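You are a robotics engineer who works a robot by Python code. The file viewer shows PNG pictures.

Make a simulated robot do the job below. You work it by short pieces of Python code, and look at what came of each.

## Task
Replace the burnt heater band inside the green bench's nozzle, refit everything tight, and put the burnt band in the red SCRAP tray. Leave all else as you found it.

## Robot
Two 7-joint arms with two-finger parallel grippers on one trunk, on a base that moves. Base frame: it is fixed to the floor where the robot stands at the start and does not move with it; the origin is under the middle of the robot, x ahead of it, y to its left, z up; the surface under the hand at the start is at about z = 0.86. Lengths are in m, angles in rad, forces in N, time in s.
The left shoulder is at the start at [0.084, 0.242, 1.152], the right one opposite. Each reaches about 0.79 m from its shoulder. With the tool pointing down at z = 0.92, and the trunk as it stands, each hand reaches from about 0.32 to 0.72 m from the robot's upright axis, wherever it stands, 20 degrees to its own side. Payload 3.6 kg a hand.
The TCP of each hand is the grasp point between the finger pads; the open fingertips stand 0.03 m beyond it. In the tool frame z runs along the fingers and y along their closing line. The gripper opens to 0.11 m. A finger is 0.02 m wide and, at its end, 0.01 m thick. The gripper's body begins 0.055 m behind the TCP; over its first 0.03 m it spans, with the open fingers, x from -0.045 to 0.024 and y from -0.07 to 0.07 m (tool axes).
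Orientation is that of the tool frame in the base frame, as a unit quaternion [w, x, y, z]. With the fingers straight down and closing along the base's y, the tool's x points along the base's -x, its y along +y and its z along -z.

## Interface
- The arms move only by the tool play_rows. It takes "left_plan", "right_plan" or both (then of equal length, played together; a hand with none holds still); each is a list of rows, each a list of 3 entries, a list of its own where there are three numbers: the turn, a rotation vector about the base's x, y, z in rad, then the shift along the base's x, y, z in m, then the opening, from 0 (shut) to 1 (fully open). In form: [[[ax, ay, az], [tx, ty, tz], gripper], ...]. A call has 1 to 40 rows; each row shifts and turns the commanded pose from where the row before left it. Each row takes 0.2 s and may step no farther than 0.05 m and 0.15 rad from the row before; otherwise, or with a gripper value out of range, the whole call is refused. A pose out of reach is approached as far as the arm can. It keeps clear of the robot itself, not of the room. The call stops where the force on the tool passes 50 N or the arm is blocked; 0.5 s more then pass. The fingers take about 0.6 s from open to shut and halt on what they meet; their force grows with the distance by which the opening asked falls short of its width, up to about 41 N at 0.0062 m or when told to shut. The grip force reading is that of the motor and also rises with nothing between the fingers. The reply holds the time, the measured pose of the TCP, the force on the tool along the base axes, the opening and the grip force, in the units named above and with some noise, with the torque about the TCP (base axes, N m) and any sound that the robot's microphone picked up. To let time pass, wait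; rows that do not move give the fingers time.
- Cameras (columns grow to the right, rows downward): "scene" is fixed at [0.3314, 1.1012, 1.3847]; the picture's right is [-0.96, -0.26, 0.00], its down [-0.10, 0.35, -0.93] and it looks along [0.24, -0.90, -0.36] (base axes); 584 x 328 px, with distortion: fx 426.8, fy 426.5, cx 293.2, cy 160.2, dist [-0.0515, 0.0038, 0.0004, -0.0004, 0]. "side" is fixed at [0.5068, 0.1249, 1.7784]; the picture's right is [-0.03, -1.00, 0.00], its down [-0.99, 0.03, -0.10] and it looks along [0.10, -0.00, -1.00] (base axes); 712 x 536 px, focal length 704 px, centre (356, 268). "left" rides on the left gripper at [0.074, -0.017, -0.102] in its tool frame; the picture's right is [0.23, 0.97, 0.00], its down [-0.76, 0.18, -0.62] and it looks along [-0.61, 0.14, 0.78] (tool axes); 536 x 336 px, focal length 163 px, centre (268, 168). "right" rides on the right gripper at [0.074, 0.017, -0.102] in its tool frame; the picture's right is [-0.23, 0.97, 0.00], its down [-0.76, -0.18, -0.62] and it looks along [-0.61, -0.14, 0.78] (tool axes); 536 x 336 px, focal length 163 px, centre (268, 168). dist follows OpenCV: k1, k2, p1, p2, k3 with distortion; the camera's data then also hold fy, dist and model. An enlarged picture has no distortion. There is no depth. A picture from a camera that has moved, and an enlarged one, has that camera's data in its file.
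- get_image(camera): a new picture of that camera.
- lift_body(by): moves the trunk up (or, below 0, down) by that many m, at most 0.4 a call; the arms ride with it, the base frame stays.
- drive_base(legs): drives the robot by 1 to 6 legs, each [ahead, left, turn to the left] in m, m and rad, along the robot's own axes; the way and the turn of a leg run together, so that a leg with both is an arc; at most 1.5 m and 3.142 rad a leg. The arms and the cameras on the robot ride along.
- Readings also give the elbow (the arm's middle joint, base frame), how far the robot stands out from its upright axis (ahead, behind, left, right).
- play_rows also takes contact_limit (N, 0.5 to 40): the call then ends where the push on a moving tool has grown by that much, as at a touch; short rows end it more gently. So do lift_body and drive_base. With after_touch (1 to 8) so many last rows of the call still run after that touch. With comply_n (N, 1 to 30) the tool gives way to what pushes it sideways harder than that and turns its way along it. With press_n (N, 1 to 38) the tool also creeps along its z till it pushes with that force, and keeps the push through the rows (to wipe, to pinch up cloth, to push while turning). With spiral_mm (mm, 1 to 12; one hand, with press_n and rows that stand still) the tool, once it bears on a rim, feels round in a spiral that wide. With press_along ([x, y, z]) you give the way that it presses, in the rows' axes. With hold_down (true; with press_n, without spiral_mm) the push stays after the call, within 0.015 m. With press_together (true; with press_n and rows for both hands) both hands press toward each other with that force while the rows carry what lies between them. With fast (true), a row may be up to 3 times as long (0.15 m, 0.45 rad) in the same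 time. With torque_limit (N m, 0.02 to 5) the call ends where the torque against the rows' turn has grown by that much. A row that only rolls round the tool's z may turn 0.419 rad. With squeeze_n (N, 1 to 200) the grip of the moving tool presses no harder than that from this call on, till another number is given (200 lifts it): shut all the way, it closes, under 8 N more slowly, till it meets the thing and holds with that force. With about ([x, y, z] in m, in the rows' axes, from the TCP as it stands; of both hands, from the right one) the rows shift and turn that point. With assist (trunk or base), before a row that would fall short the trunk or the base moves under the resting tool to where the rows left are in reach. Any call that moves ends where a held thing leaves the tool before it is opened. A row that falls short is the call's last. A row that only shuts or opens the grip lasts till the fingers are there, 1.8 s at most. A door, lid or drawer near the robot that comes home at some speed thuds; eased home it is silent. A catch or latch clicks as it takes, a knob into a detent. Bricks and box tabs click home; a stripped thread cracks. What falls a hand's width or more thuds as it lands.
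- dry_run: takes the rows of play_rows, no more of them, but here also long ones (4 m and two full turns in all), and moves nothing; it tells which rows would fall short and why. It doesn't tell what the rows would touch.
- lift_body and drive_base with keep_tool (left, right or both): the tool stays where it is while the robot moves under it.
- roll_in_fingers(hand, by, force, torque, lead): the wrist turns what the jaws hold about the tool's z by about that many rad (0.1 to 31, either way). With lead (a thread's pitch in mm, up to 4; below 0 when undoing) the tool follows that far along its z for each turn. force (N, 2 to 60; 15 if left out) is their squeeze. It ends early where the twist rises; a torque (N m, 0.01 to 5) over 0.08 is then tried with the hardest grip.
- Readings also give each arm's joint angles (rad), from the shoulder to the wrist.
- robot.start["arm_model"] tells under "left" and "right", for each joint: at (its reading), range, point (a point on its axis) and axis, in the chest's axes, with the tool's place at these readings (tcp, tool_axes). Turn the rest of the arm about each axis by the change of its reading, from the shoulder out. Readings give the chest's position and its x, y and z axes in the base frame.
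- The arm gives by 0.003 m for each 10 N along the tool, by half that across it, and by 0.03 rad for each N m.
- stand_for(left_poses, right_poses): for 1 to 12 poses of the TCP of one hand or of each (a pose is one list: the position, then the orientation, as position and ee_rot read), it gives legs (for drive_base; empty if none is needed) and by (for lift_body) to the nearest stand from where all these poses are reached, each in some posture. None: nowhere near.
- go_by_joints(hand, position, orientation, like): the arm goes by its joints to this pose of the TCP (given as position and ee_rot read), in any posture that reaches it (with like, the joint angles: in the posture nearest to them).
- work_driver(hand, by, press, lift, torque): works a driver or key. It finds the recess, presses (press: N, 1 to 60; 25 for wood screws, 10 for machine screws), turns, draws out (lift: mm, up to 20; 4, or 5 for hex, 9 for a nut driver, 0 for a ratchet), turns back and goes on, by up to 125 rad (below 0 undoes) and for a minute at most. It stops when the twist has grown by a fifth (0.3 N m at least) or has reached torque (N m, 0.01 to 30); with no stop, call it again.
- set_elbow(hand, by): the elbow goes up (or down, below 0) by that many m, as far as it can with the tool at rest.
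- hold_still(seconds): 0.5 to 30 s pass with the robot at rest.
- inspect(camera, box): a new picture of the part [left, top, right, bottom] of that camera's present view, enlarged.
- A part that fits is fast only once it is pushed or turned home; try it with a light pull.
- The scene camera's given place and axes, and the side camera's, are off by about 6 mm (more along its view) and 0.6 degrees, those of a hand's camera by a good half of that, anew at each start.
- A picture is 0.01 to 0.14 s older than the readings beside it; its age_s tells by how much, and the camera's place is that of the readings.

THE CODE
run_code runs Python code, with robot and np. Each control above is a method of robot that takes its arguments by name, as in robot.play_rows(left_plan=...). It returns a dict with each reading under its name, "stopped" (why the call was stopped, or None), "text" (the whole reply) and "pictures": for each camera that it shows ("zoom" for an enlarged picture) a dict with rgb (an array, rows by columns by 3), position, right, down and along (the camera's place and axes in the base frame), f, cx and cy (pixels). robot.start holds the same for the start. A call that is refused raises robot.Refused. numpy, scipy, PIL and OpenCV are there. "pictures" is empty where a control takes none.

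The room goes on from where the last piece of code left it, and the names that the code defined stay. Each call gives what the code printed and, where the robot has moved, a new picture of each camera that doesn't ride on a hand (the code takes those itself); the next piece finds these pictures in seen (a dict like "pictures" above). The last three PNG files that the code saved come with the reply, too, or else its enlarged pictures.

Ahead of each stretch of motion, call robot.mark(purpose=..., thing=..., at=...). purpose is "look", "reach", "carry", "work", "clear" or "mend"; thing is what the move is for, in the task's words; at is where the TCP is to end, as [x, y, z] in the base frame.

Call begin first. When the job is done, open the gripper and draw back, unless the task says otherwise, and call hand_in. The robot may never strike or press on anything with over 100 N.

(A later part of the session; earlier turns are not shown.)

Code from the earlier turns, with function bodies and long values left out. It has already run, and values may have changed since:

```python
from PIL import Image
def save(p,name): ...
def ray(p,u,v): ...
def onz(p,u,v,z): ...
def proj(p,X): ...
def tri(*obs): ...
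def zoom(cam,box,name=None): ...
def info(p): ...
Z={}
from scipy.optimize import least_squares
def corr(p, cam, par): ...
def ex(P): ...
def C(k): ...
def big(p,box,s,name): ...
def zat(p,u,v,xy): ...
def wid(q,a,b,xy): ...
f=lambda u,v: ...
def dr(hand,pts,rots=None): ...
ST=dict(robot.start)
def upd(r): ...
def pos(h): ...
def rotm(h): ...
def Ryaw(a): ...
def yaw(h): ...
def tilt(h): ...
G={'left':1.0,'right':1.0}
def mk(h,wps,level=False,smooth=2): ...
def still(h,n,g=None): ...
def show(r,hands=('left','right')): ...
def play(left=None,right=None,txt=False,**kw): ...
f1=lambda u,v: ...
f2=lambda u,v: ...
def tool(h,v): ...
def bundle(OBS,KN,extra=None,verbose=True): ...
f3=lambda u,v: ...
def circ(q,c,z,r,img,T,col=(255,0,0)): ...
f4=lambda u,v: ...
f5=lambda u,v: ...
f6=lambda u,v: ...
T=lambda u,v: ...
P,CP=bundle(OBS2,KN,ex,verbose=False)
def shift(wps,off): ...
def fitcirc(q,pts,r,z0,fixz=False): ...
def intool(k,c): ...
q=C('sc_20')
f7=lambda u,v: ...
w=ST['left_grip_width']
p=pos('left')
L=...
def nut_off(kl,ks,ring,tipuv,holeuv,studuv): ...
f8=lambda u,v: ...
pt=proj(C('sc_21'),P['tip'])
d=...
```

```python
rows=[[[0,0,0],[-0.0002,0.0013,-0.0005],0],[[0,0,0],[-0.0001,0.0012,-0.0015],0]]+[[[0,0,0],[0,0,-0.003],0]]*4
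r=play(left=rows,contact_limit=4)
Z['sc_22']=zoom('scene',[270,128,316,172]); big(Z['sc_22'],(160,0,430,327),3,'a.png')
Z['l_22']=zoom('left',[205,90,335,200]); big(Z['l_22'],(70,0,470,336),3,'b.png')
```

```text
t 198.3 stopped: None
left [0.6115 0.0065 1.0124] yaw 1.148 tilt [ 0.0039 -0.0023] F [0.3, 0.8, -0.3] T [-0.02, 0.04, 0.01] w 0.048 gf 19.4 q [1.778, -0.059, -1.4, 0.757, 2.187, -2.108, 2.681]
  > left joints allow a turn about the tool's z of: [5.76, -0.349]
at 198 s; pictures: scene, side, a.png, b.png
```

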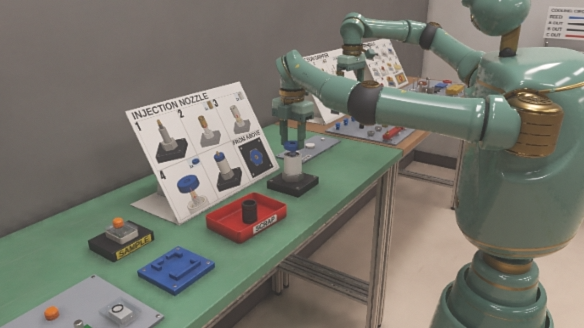

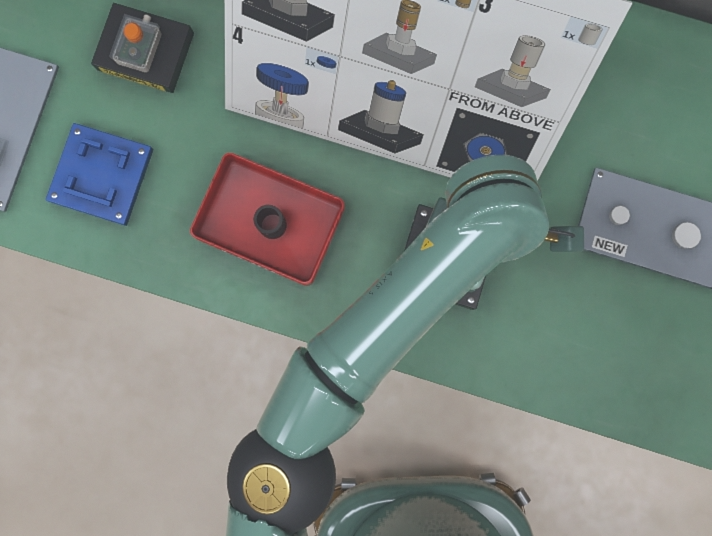

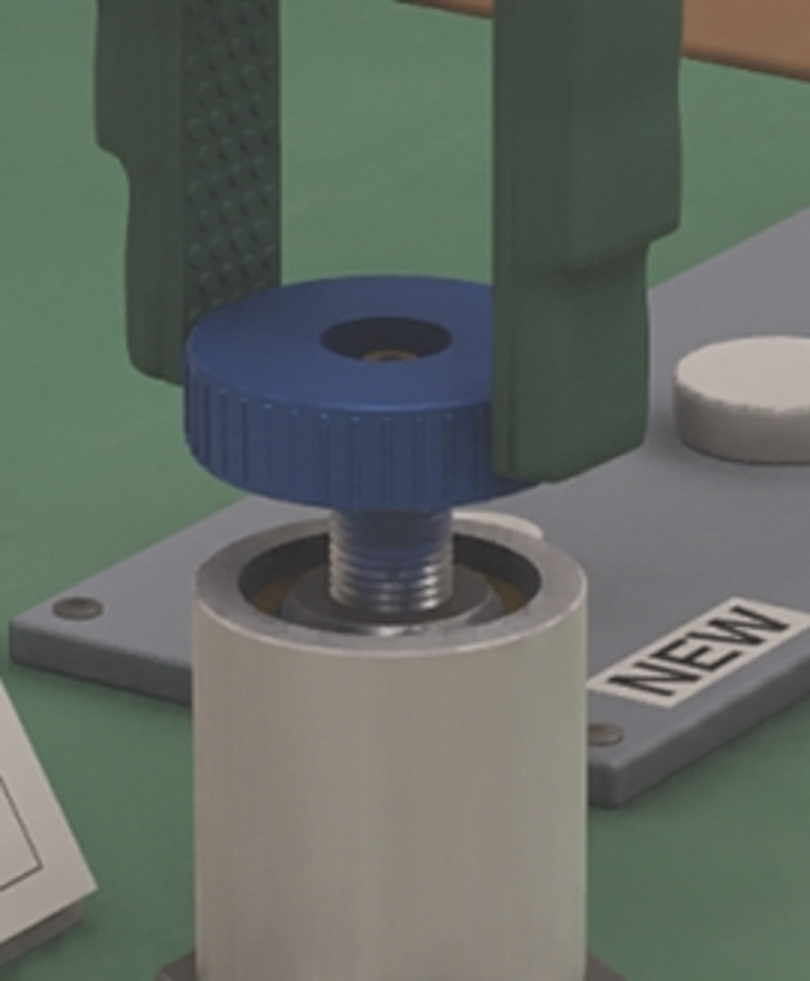

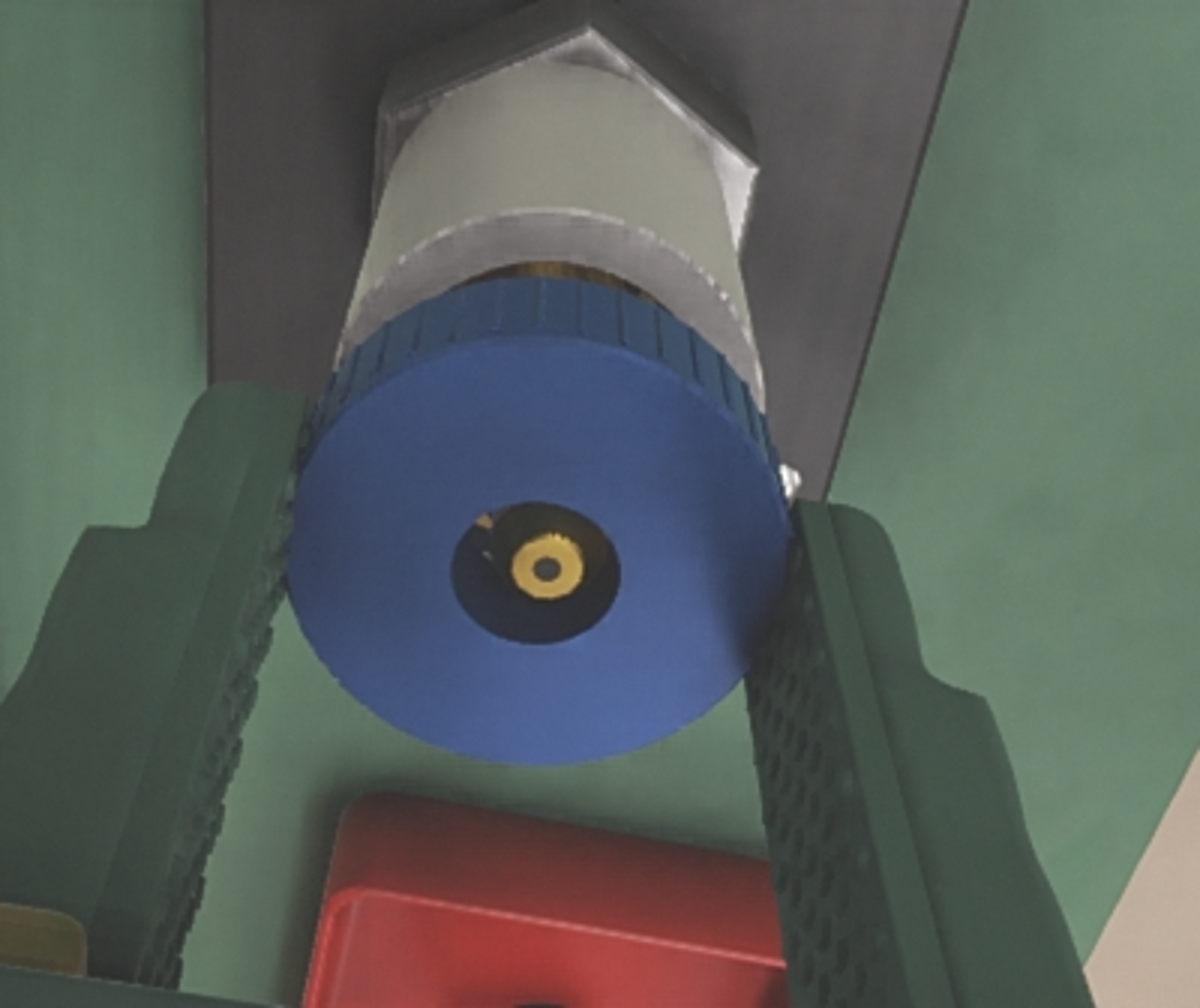

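```python
rows=[[[0,0,0],[-0.0008,0.0008,-0.001],0]]+[[[0,0,0],[0,0,-0.0012],0]]*12
r=play(left=rows,contact_limit=4)
Z['sc_23']=zoom('scene',[270,128,316,172]); big(Z['sc_23'],(160,0,430,327),3,'a.png')
Z['l_23']=zoom('left',[205,90,335,200]); big(Z['l_23'],(70,0,470,336),3,'b.png')
```

```text
t 201.0 stopped: stopped in row 11 (left hand): the force on the tool changed by as much as was asked; the commanded pose now lies on the row's line, as far along as the tool got
left [0.6108 0.0067 1.0013] yaw 1.148 tilt [ 0.0055 -0.0012] F [3.3, -1.4, 0.8] T [0.01, -0.03, -0.01] w 0.048 gf 19.9 q [1.756, -0.044, -1.405, 0.789, 2.162, -2.082, 2.681]
  > left joints allow a turn about the tool's z of: [5.76, -0.349]
  > stopped in row 11 (left hand): the force on the tool changed by as much as was asked; the commanded pose now lies on the row's line, as far along as the tool got
at 201 s; pictures: scene, side, a.png, b.png
```

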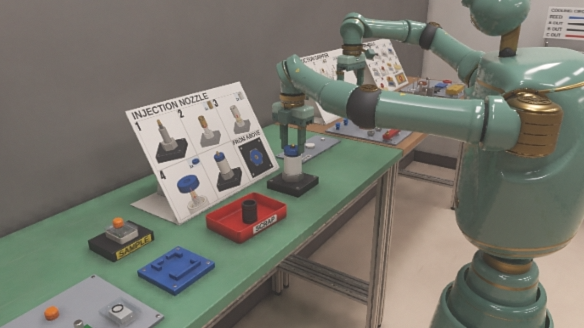

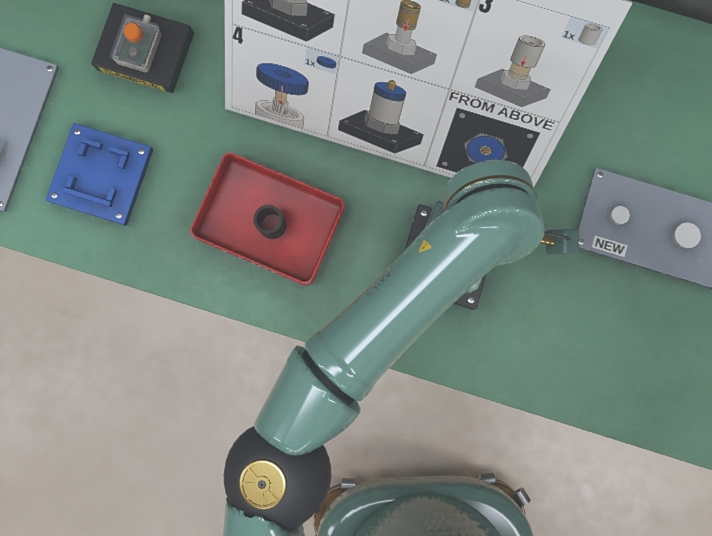

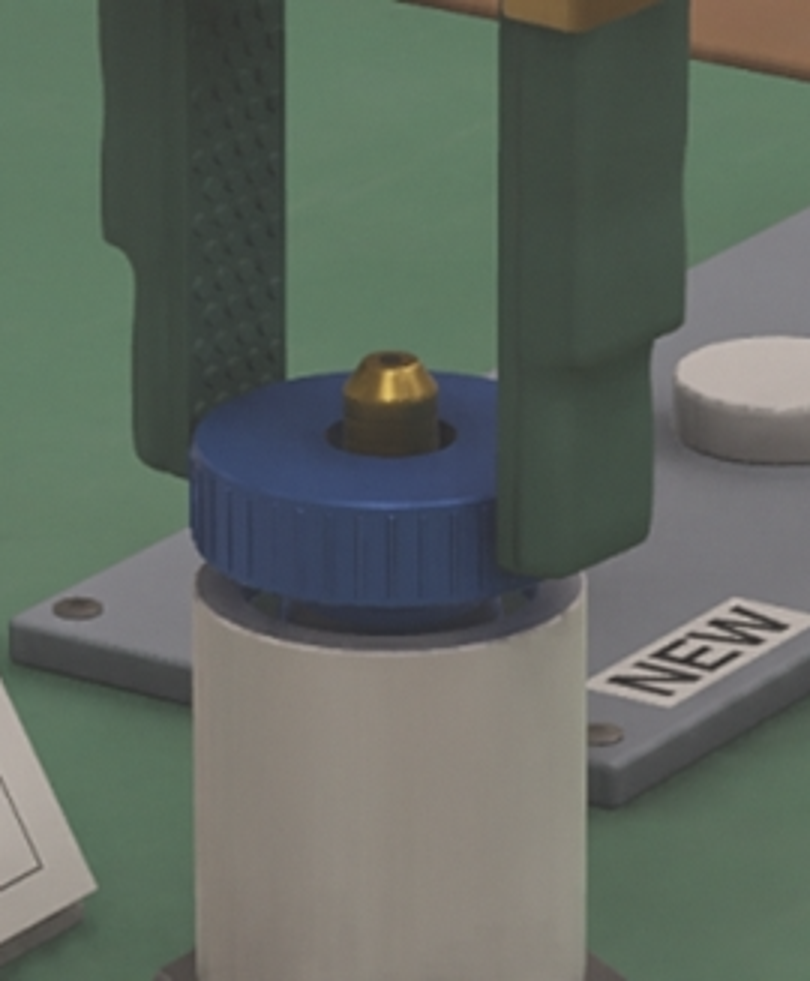

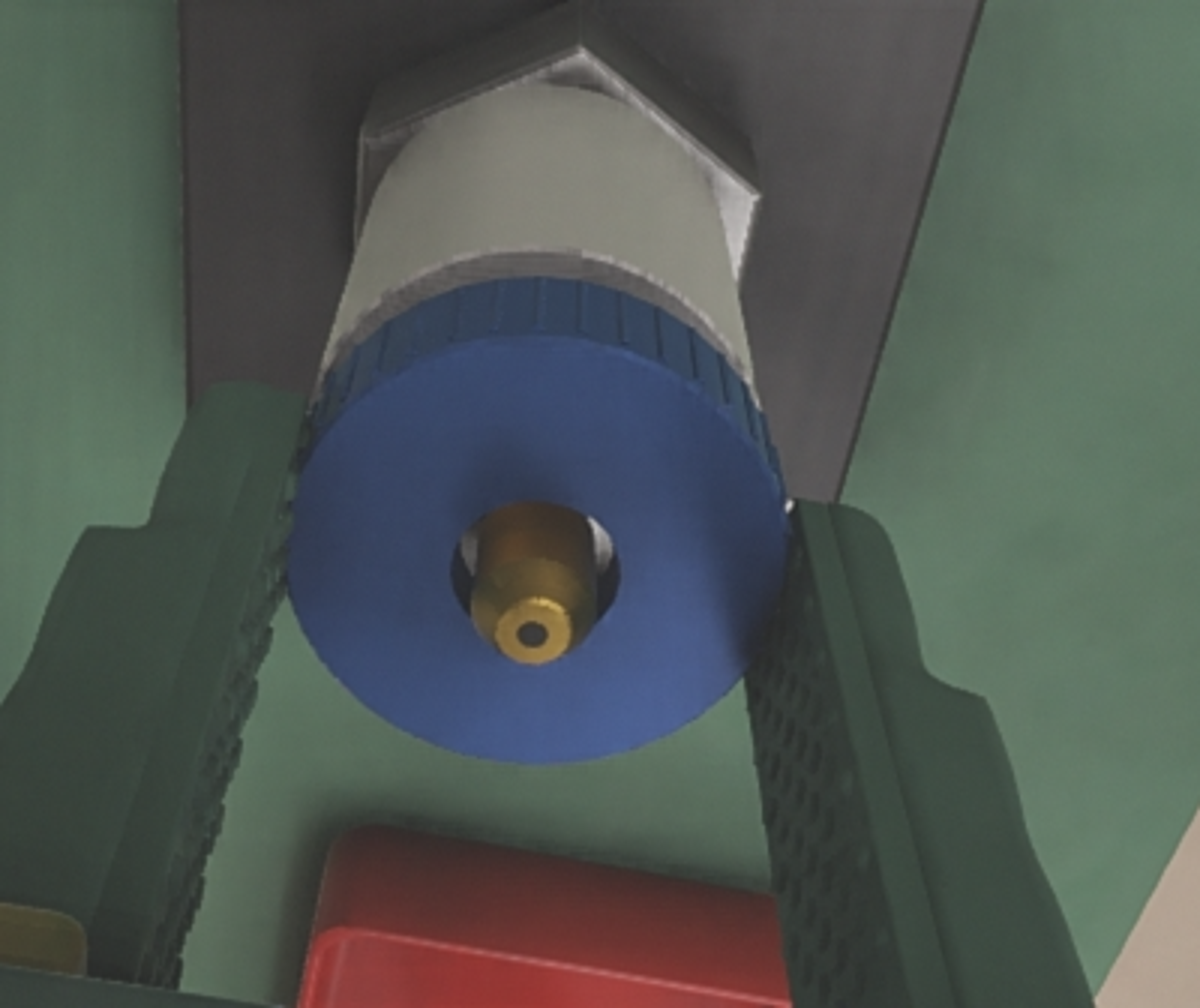

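```python
robot.mark(purpose='work',thing='blue nut (screw down tight)',at=[0.6108,0.0066,0.995])
rows=[[[0,0,-0.07],[0.0003,-0.0001,0],0]]+[[[0,0,-0.145],[0,0,0],0]]*20+[[[0,0,-0.07],[0,0,0],0]]
r=play(left=rows,press_n=4,torque_limit=0.3)
Z['sc_24']=zoom('scene',[270,128,316,172]); big(Z['sc_24'],(160,0,430,327),3,'a.png')
Z['l_24']=zoom('left',[205,90,335,200]); big(Z['l_24'],(70,0,470,336),3,'b.png')
```

```text
t 205.8 stopped: None
left [0.611  0.0076 0.9996] yaw -1.89 tilt [-0.006  -0.0019] F [0.0, -1.8, 3.7] T [0.02, -0.07, 0.03] w 0.048 gf 19.2 q [1.6, -0.117, -0.981, 0.761, 1.902, -2.365, -0.255]
  > left joints allow a turn about the tool's z of: [2.793, -3.491]
at 206 s; pictures: scene, side, a.png, b.png
```

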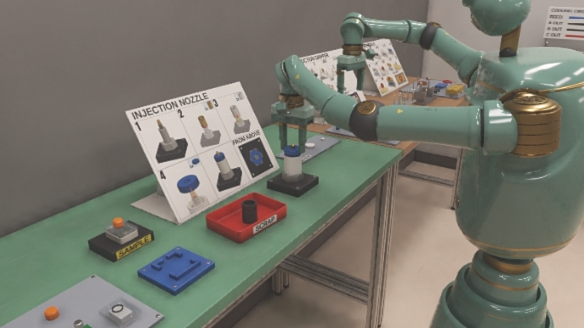

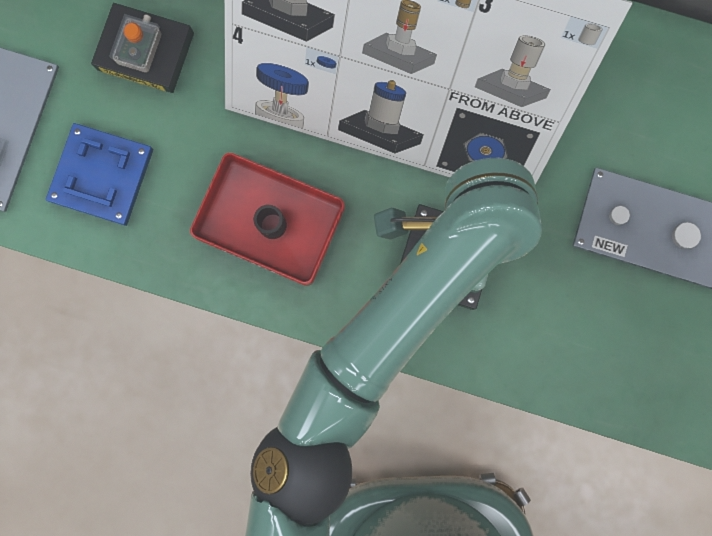

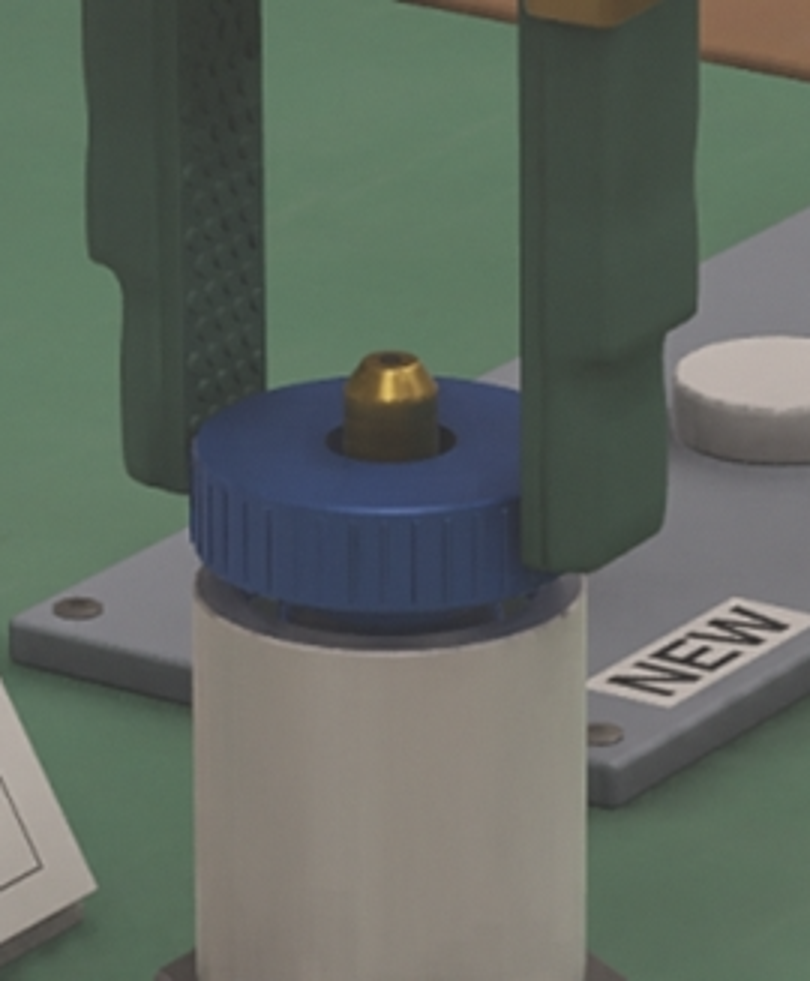

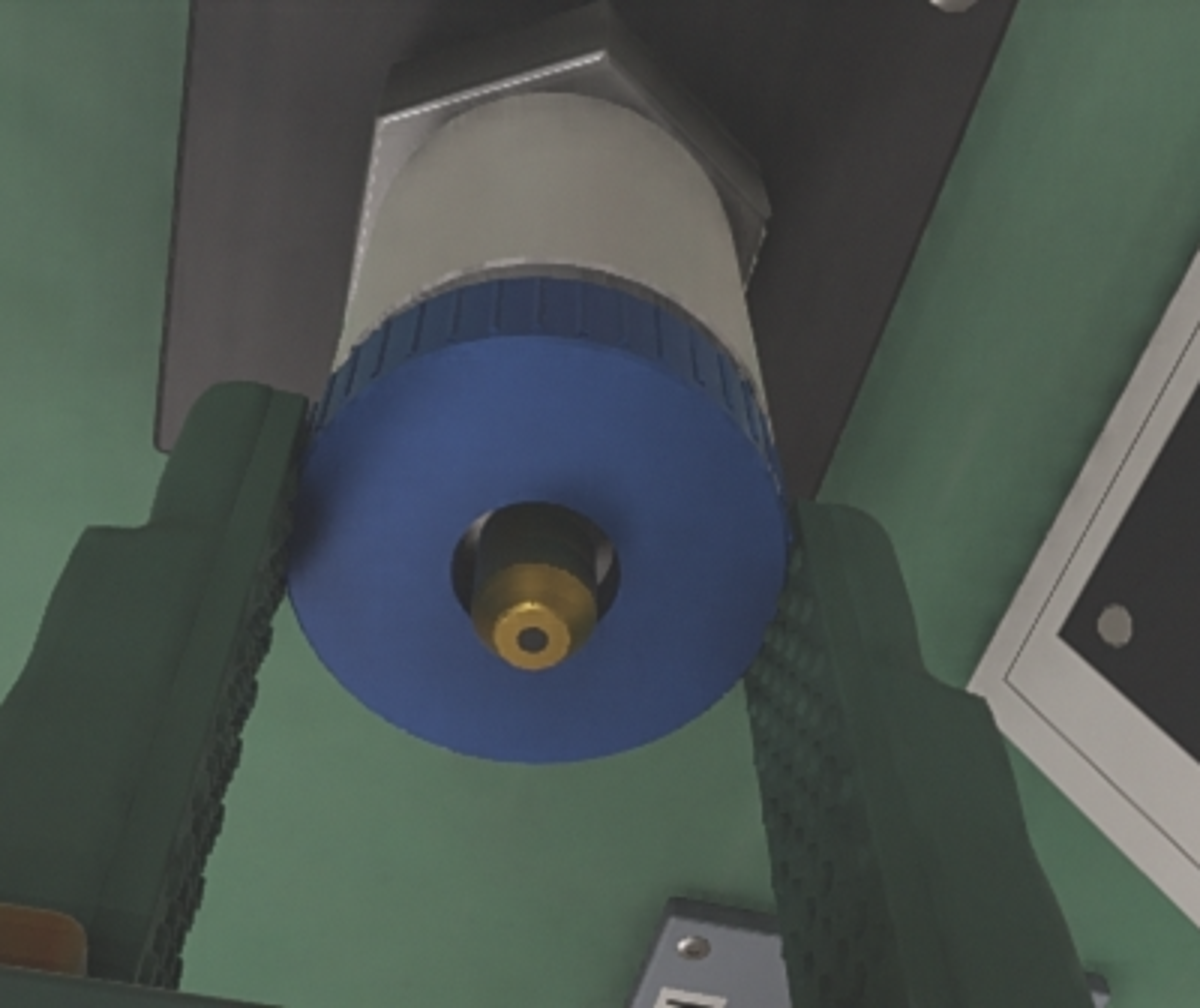

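```python
r=upd(robot.roll_in_fingers(hand='left',by=21.5,force=20,lead=1.5)); print(r['text'], r['stopped'])
Z['sc_25']=zoom('scene',[270,128,316,172]); big(Z['sc_25'],(160,0,430,327),3,'a.png')
Z['l_25']=zoom('left',[205,90,335,200]); big(Z['l_25'],(70,0,470,336),3,'b.png')
```

```text
time: 264.0
left_position: [0.6109, 0.0073, 0.9956]
left_ee_rot: [-0.006, 0.824, -0.566, 0.003]
left_force: [0.6, 0.4, 0.0]
left_mean force: [-0.62, -0.05, -0.28]
left_ft_torque: [-0.03, -0.02, -0.01]
left_grip_width: 0.0718
left_finger_force: 0.0
left_joint angles: [1.492, -0.194, -0.686, 0.794, 1.688, -2.559, -2.646]
left_elbow: [0.3823, 0.167, 1.0999]
right_position: [0.5002, -0.3602, 1.0895]
right_ee_rot: [0.002, 0.222, 0.975, -0.002]
right_force: [0.5, 0.6, 0.0]
right_mean force: [0.17, -0.26, -0.01]
right_ft_torque: [0.01, -0.02, -0.01]
right_grip_width: 0.1089
right_finger_force: 0.0
right_joint angles: [2.334, 1.019, -1.969, 1.651, -1.953, 2.035, -2.789]
right_elbow: [0.2448, -0.4939, 1.2482]
trunk travel left (down, up): [-0.269, 0.494]
robot x, y, heading: [-0.0007, -0.0012, 0.003]
stands out: [0.676, 0.272, 0.304, 0.566]
chest position: [0.0643, 0.0002, 1.1558]
chest axes: [[0.9841, 0.0, -0.1774], [0.0, 1.0, 0.0002], [0.1774, -0.0002, 0.9841]]
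fingers rolled: 18.151
strokes: 7 None
at 264 s; pictures: scene, side, a.png, b.png
```

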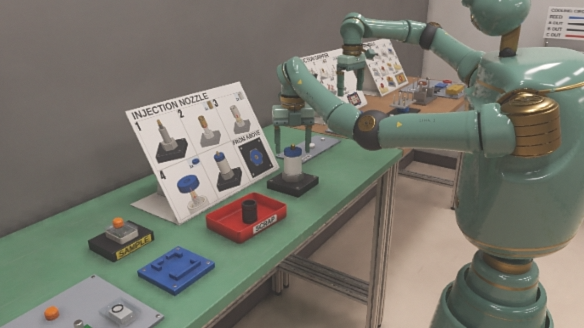

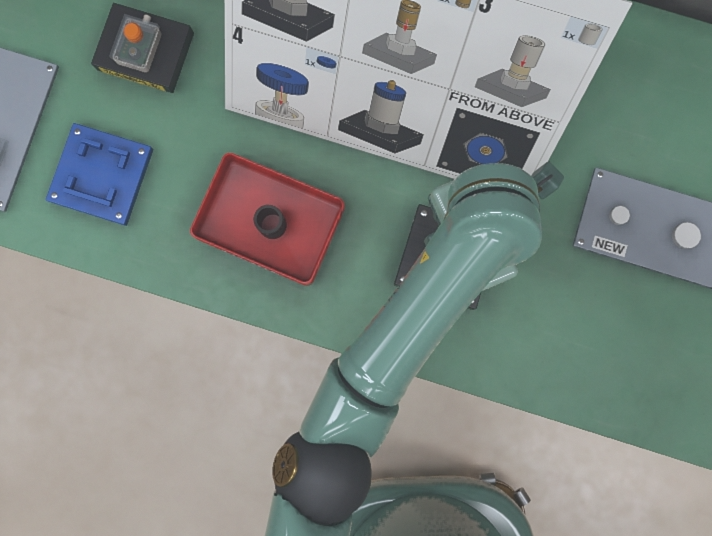

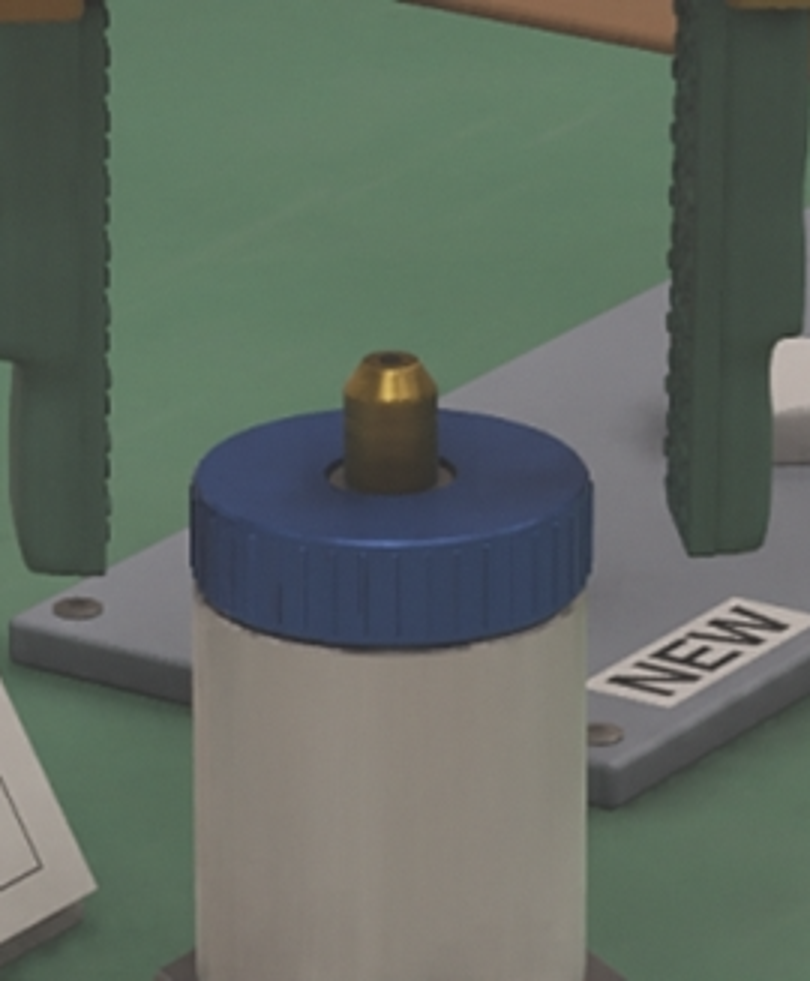

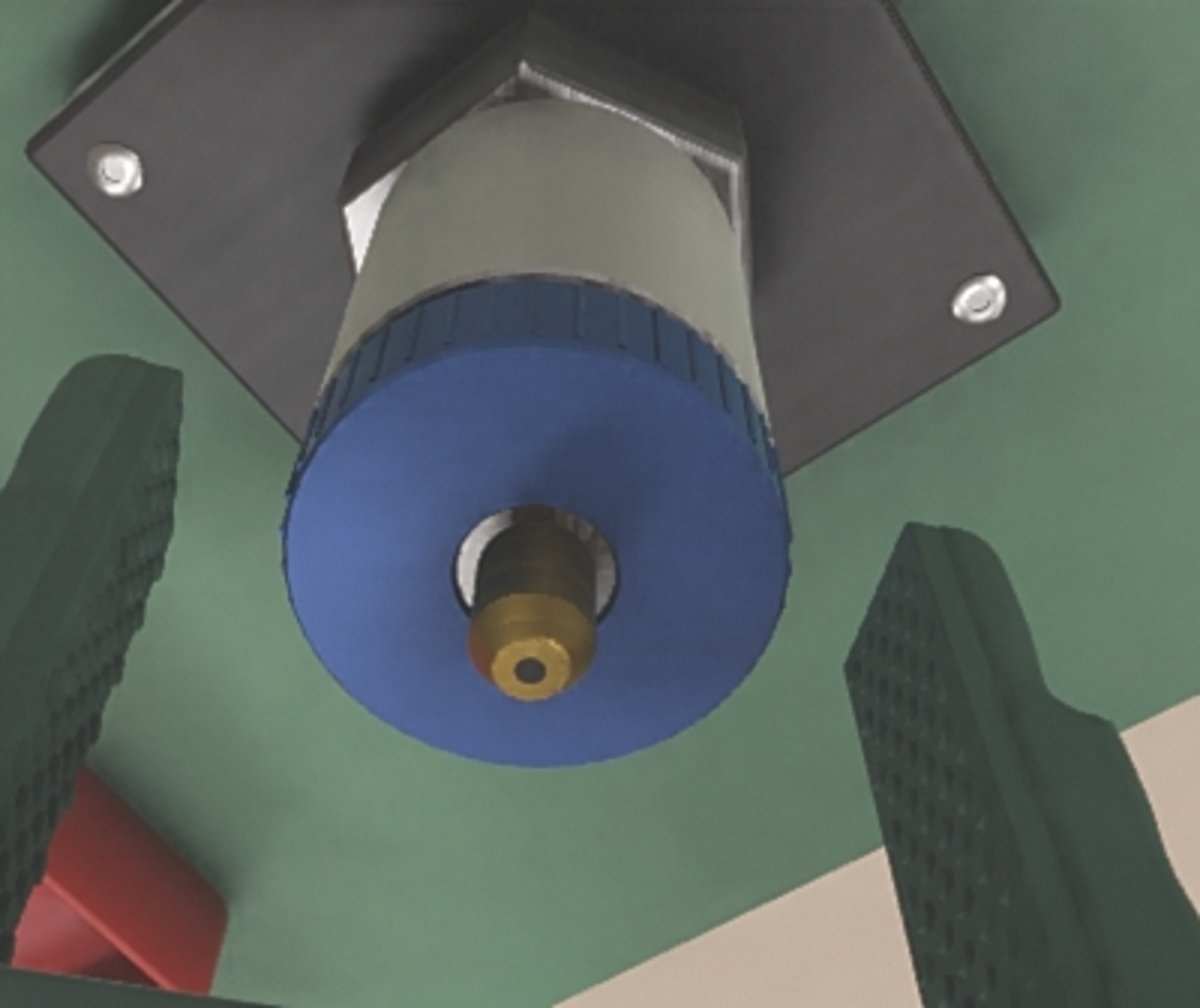

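```python
G['left']=0.6
back=[0.15,0.3]+[0.41]*11+[0.3,0.15]; print(sum(back))
rows=[[[0,0,a],[0,0,0],0.6] for a in back]
print(robot.dry_run(left_plan=rows+[[[0,0,-5.6],[0,0,0],0.6]])['text'])
r=play(left=rows)
Z['l_26']=zoom('left',[205,90,335,200]); big(Z['l_26'],(70,0,470,336),3,'b.png')
```

```text
5.41
every row is in reach
t 267.4 stopped: None
left [0.6105 0.006  0.995 ] yaw 1.071 tilt [ 0.013  -0.0062] F [-0.5, -0.7, 0.1] T [0.01, 0.01, 0.01] w 0.0668 gf 0.0 q [1.71, -0.049, -1.321, 0.801, 2.087, -2.117, 2.625]
  > left joints allow a turn about the tool's z of: [5.76, -0.524]
at 267 s; pictures: scene, side, b.png
```

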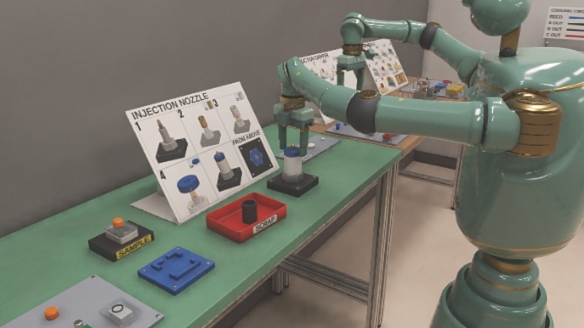

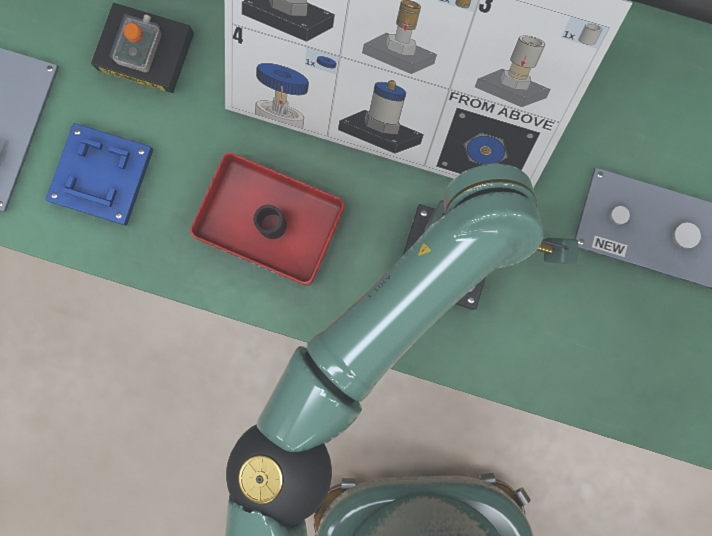

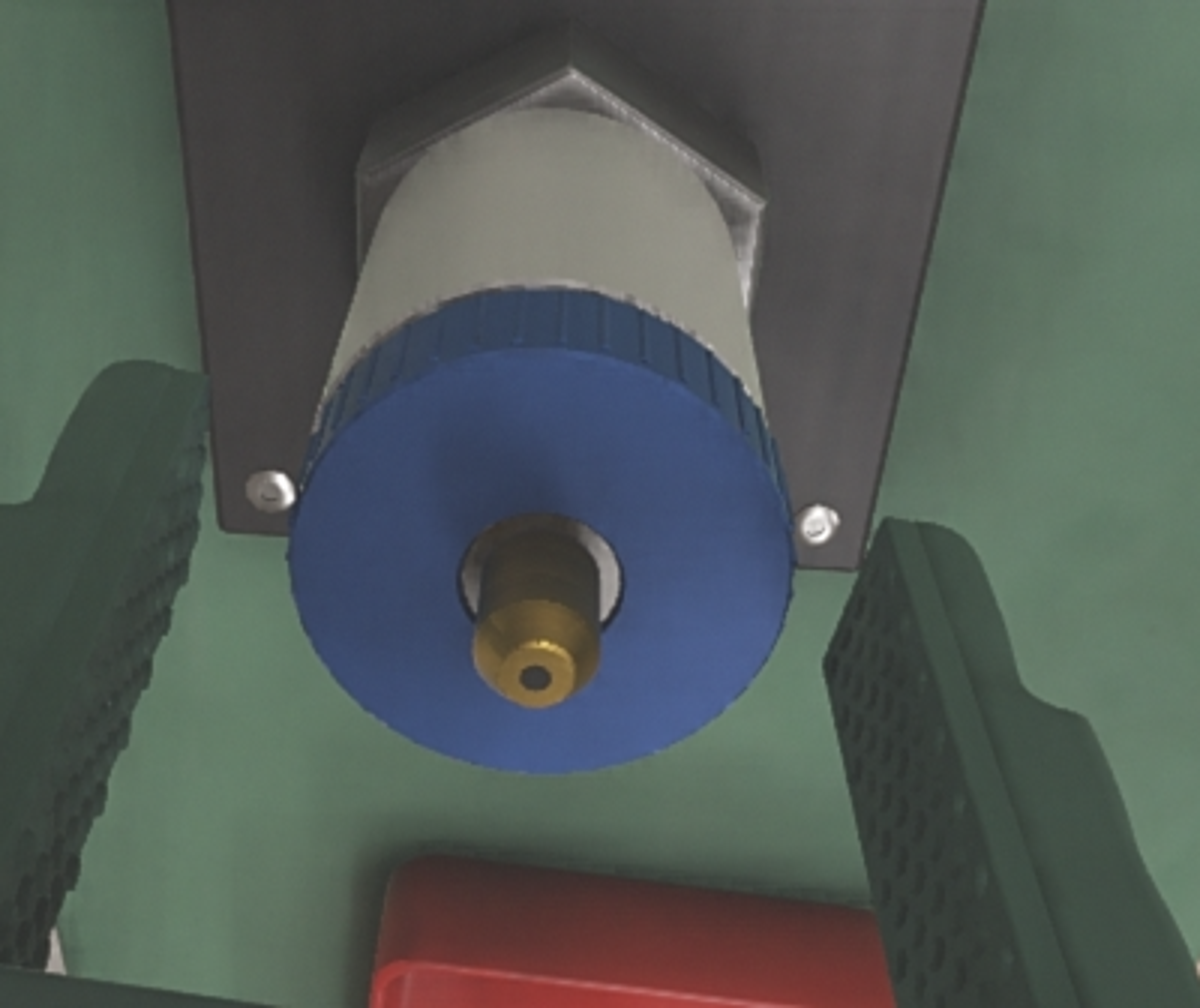

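```python
r=play(left=[[[0.004,0.008,0],[0.0004,0.0006,0],0.52]]+still('left',1,0.0),squeeze_n=40)
Y0=yaw('left')
turn=[0.15,0.3]+[0.35]*10+[0.25,0.15]+[0.08]*10; print(sum(turn))
r=play(left=[[[0,0,-a],[0,0,-a*0.0015/(2*np.pi)],0] for a in turn],torque_limit=0.25)
print('turned',(Y0-yaw('left'))%(2*np.pi))
Z['sc_27']=zoom('scene',[270,128,316,172]); big(Z['sc_27'],(160,0,430,327),3,'a.png')
```

```text
t 268.6 stopped: None
left [0.6101 0.0081 0.9953] yaw 1.063 tilt [0.0062 0.0013] F [-3.4, 0.9, -0.5] T [-0.03, 0.05, -0.02] w 0.0486 gf 40.7 q [1.712, -0.054, -1.319, 0.787, 2.093, -2.128, 2.616]
  > left joints allow a turn about the tool's z of: [5.76, -0.524]
5.1499999999999995
t 272.1 stopped: stopped in row 15 (left hand): the torque grew by the amount asked; the commanded pose is now the measured one
left [0.6128 0.0062 0.9949] yaw 3.04 tilt [-0.0037  0.0062] F [1.6, -0.3, -0.1] T [0.12, -0.05, -0.42] w 0.0478 gf 36.0 q [1.545, -0.166, -0.815, 0.747, 1.768, -2.461, -1.59]
  > left joints allow a turn about the tool's z of: [1.396, -4.712]
  > stopped in row 15 (left hand): the torque grew by the amount asked; the commanded pose is now the measured one
turned 4.30695039690608
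at 272 s; pictures: scene, side, a.png
```

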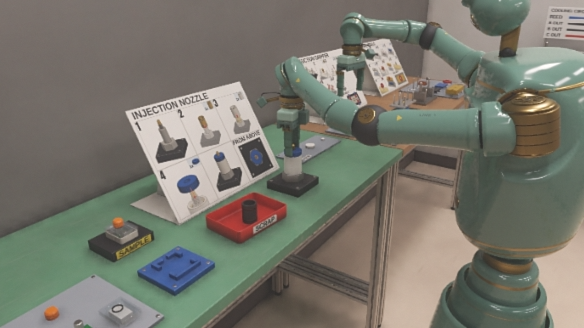

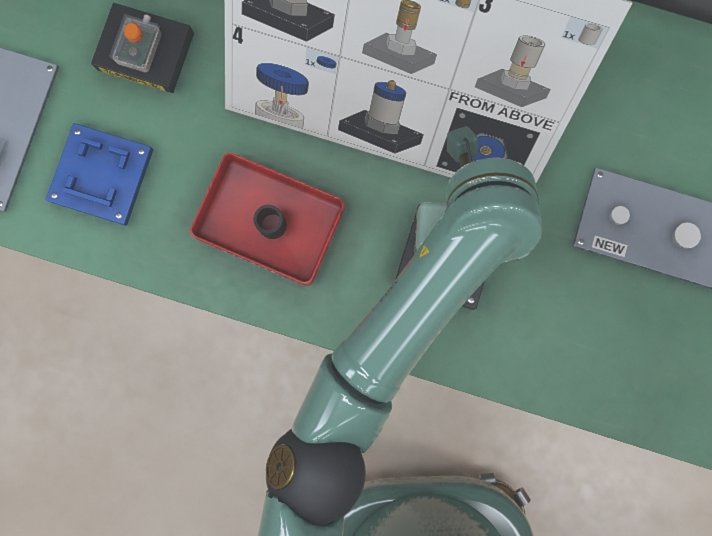

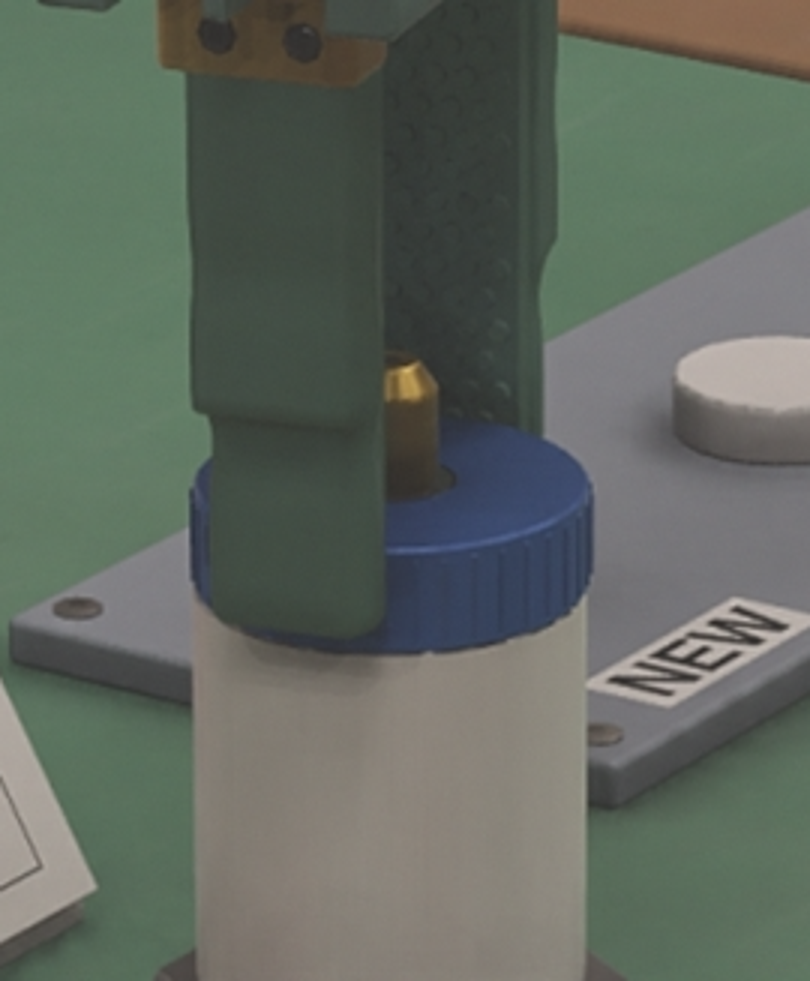

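```python
Z['l_27']=zoom('left',[205,90,335,200])
r=play(left=[[[0,0,-0.015],[0,0,0],0]]*14,torque_limit=1.05)
print('turned',(Y0-yaw('left'))%(2*np.pi))
Z['l_28']=zoom('left',[205,90,335,200]); 
a=big(Z['l_27'],(130,60,370,200),4,'a.png'); b=big(Z['l_28'],(130,60,370,200),4,'b.png')
```

```text
t 277.9 stopped: None
left [0.6124 0.0061 0.9949] yaw 2.871 tilt [0.0045 0.0034] F [1.8, -2.5, -0.2] T [-0.01, -0.03, 0.99] w 0.0478 gf 37.1 q [1.534, -0.164, -0.801, 0.766, 1.761, -2.47, -1.749]
  > left joints allow a turn about the tool's z of: [1.222, -4.887]
turned 4.475742244465352
at 278 s; pictures: scene, side, a.png, b.png
```

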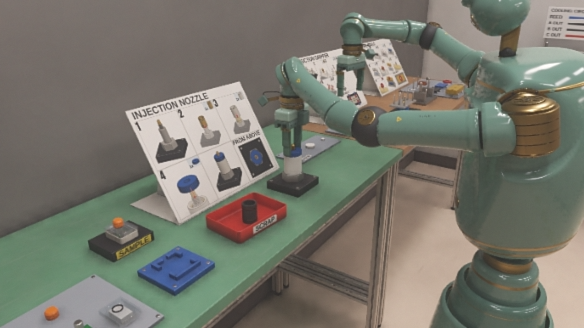

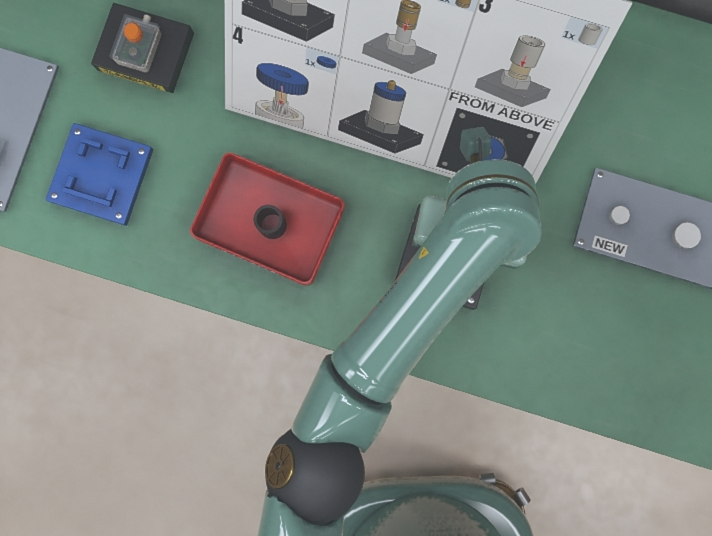

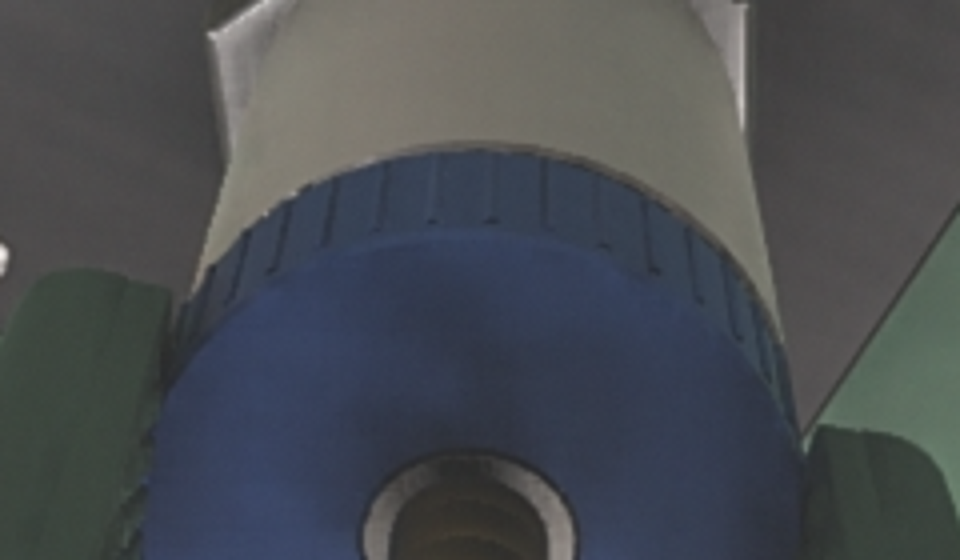

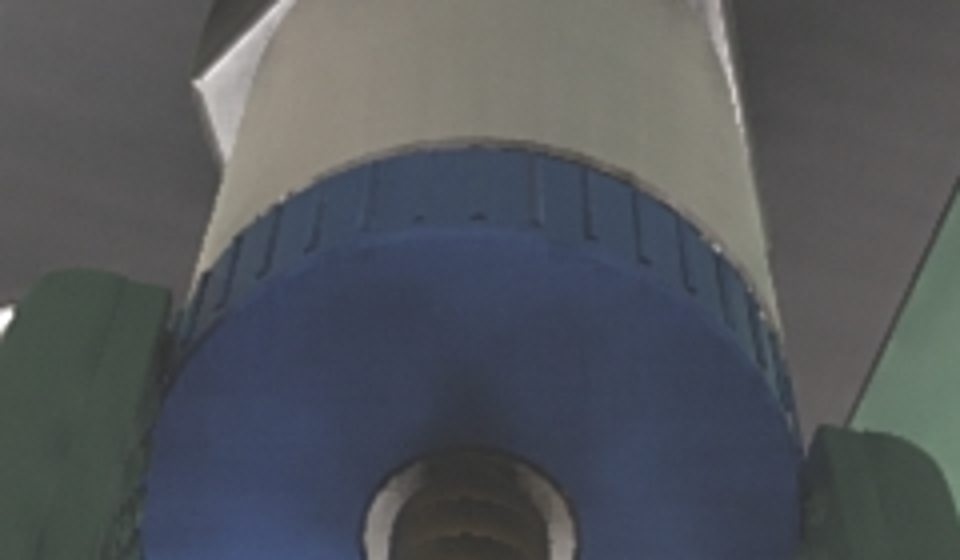

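```python
p=pos('left')
L=still('left',1,0.62); G['left']=0.62
L+=mk('left',[([p[0],p[1],1.055],None,0.7,0.02),([0.48,0.2,1.13],None,1.0,0.04)])
t=robot.dry_run(left_plan=L)['text']; print(t)
if 'every row' in t:
    robot.mark(purpose='clear',thing='blue nut of the nozzle',at=[0.48,0.2,1.13])
    r=play(left=L,squeeze_n=200)
    Z['sc_end']=zoom('scene',[270,140,318,190]); 
    a=Image.fromarray(np.hstack([Z['sc_noz2']['rgb'][:,190:400],Z['sc_end']['rgb'][:,190:400]])); a.resize((a.width*3,a.height*3),Image.BICUBIC).save('a.png')
    zoom('side',[180,140,520,330],'b.png')
    zoom('scene',[195,130,345,250],'c.png')
```

```text
every row is in reach
t 281.4 stopped: None
left [0.4792 0.201  1.1309] yaw 2.841 tilt [-0.0011  0.0062] F [-0.1, 0.5, -0.9] T [0.0, 0.02, 0.01] w 0.1092 gf 0.1 q [2.044, 0.726, -1.426, 1.744, 2.749, -2.379, -1.473]
  > left joints allow a turn about the tool's z of: [1.745, -5.236]
at 281 s; pictures: scene, side, a.png, b.png, c.png
```

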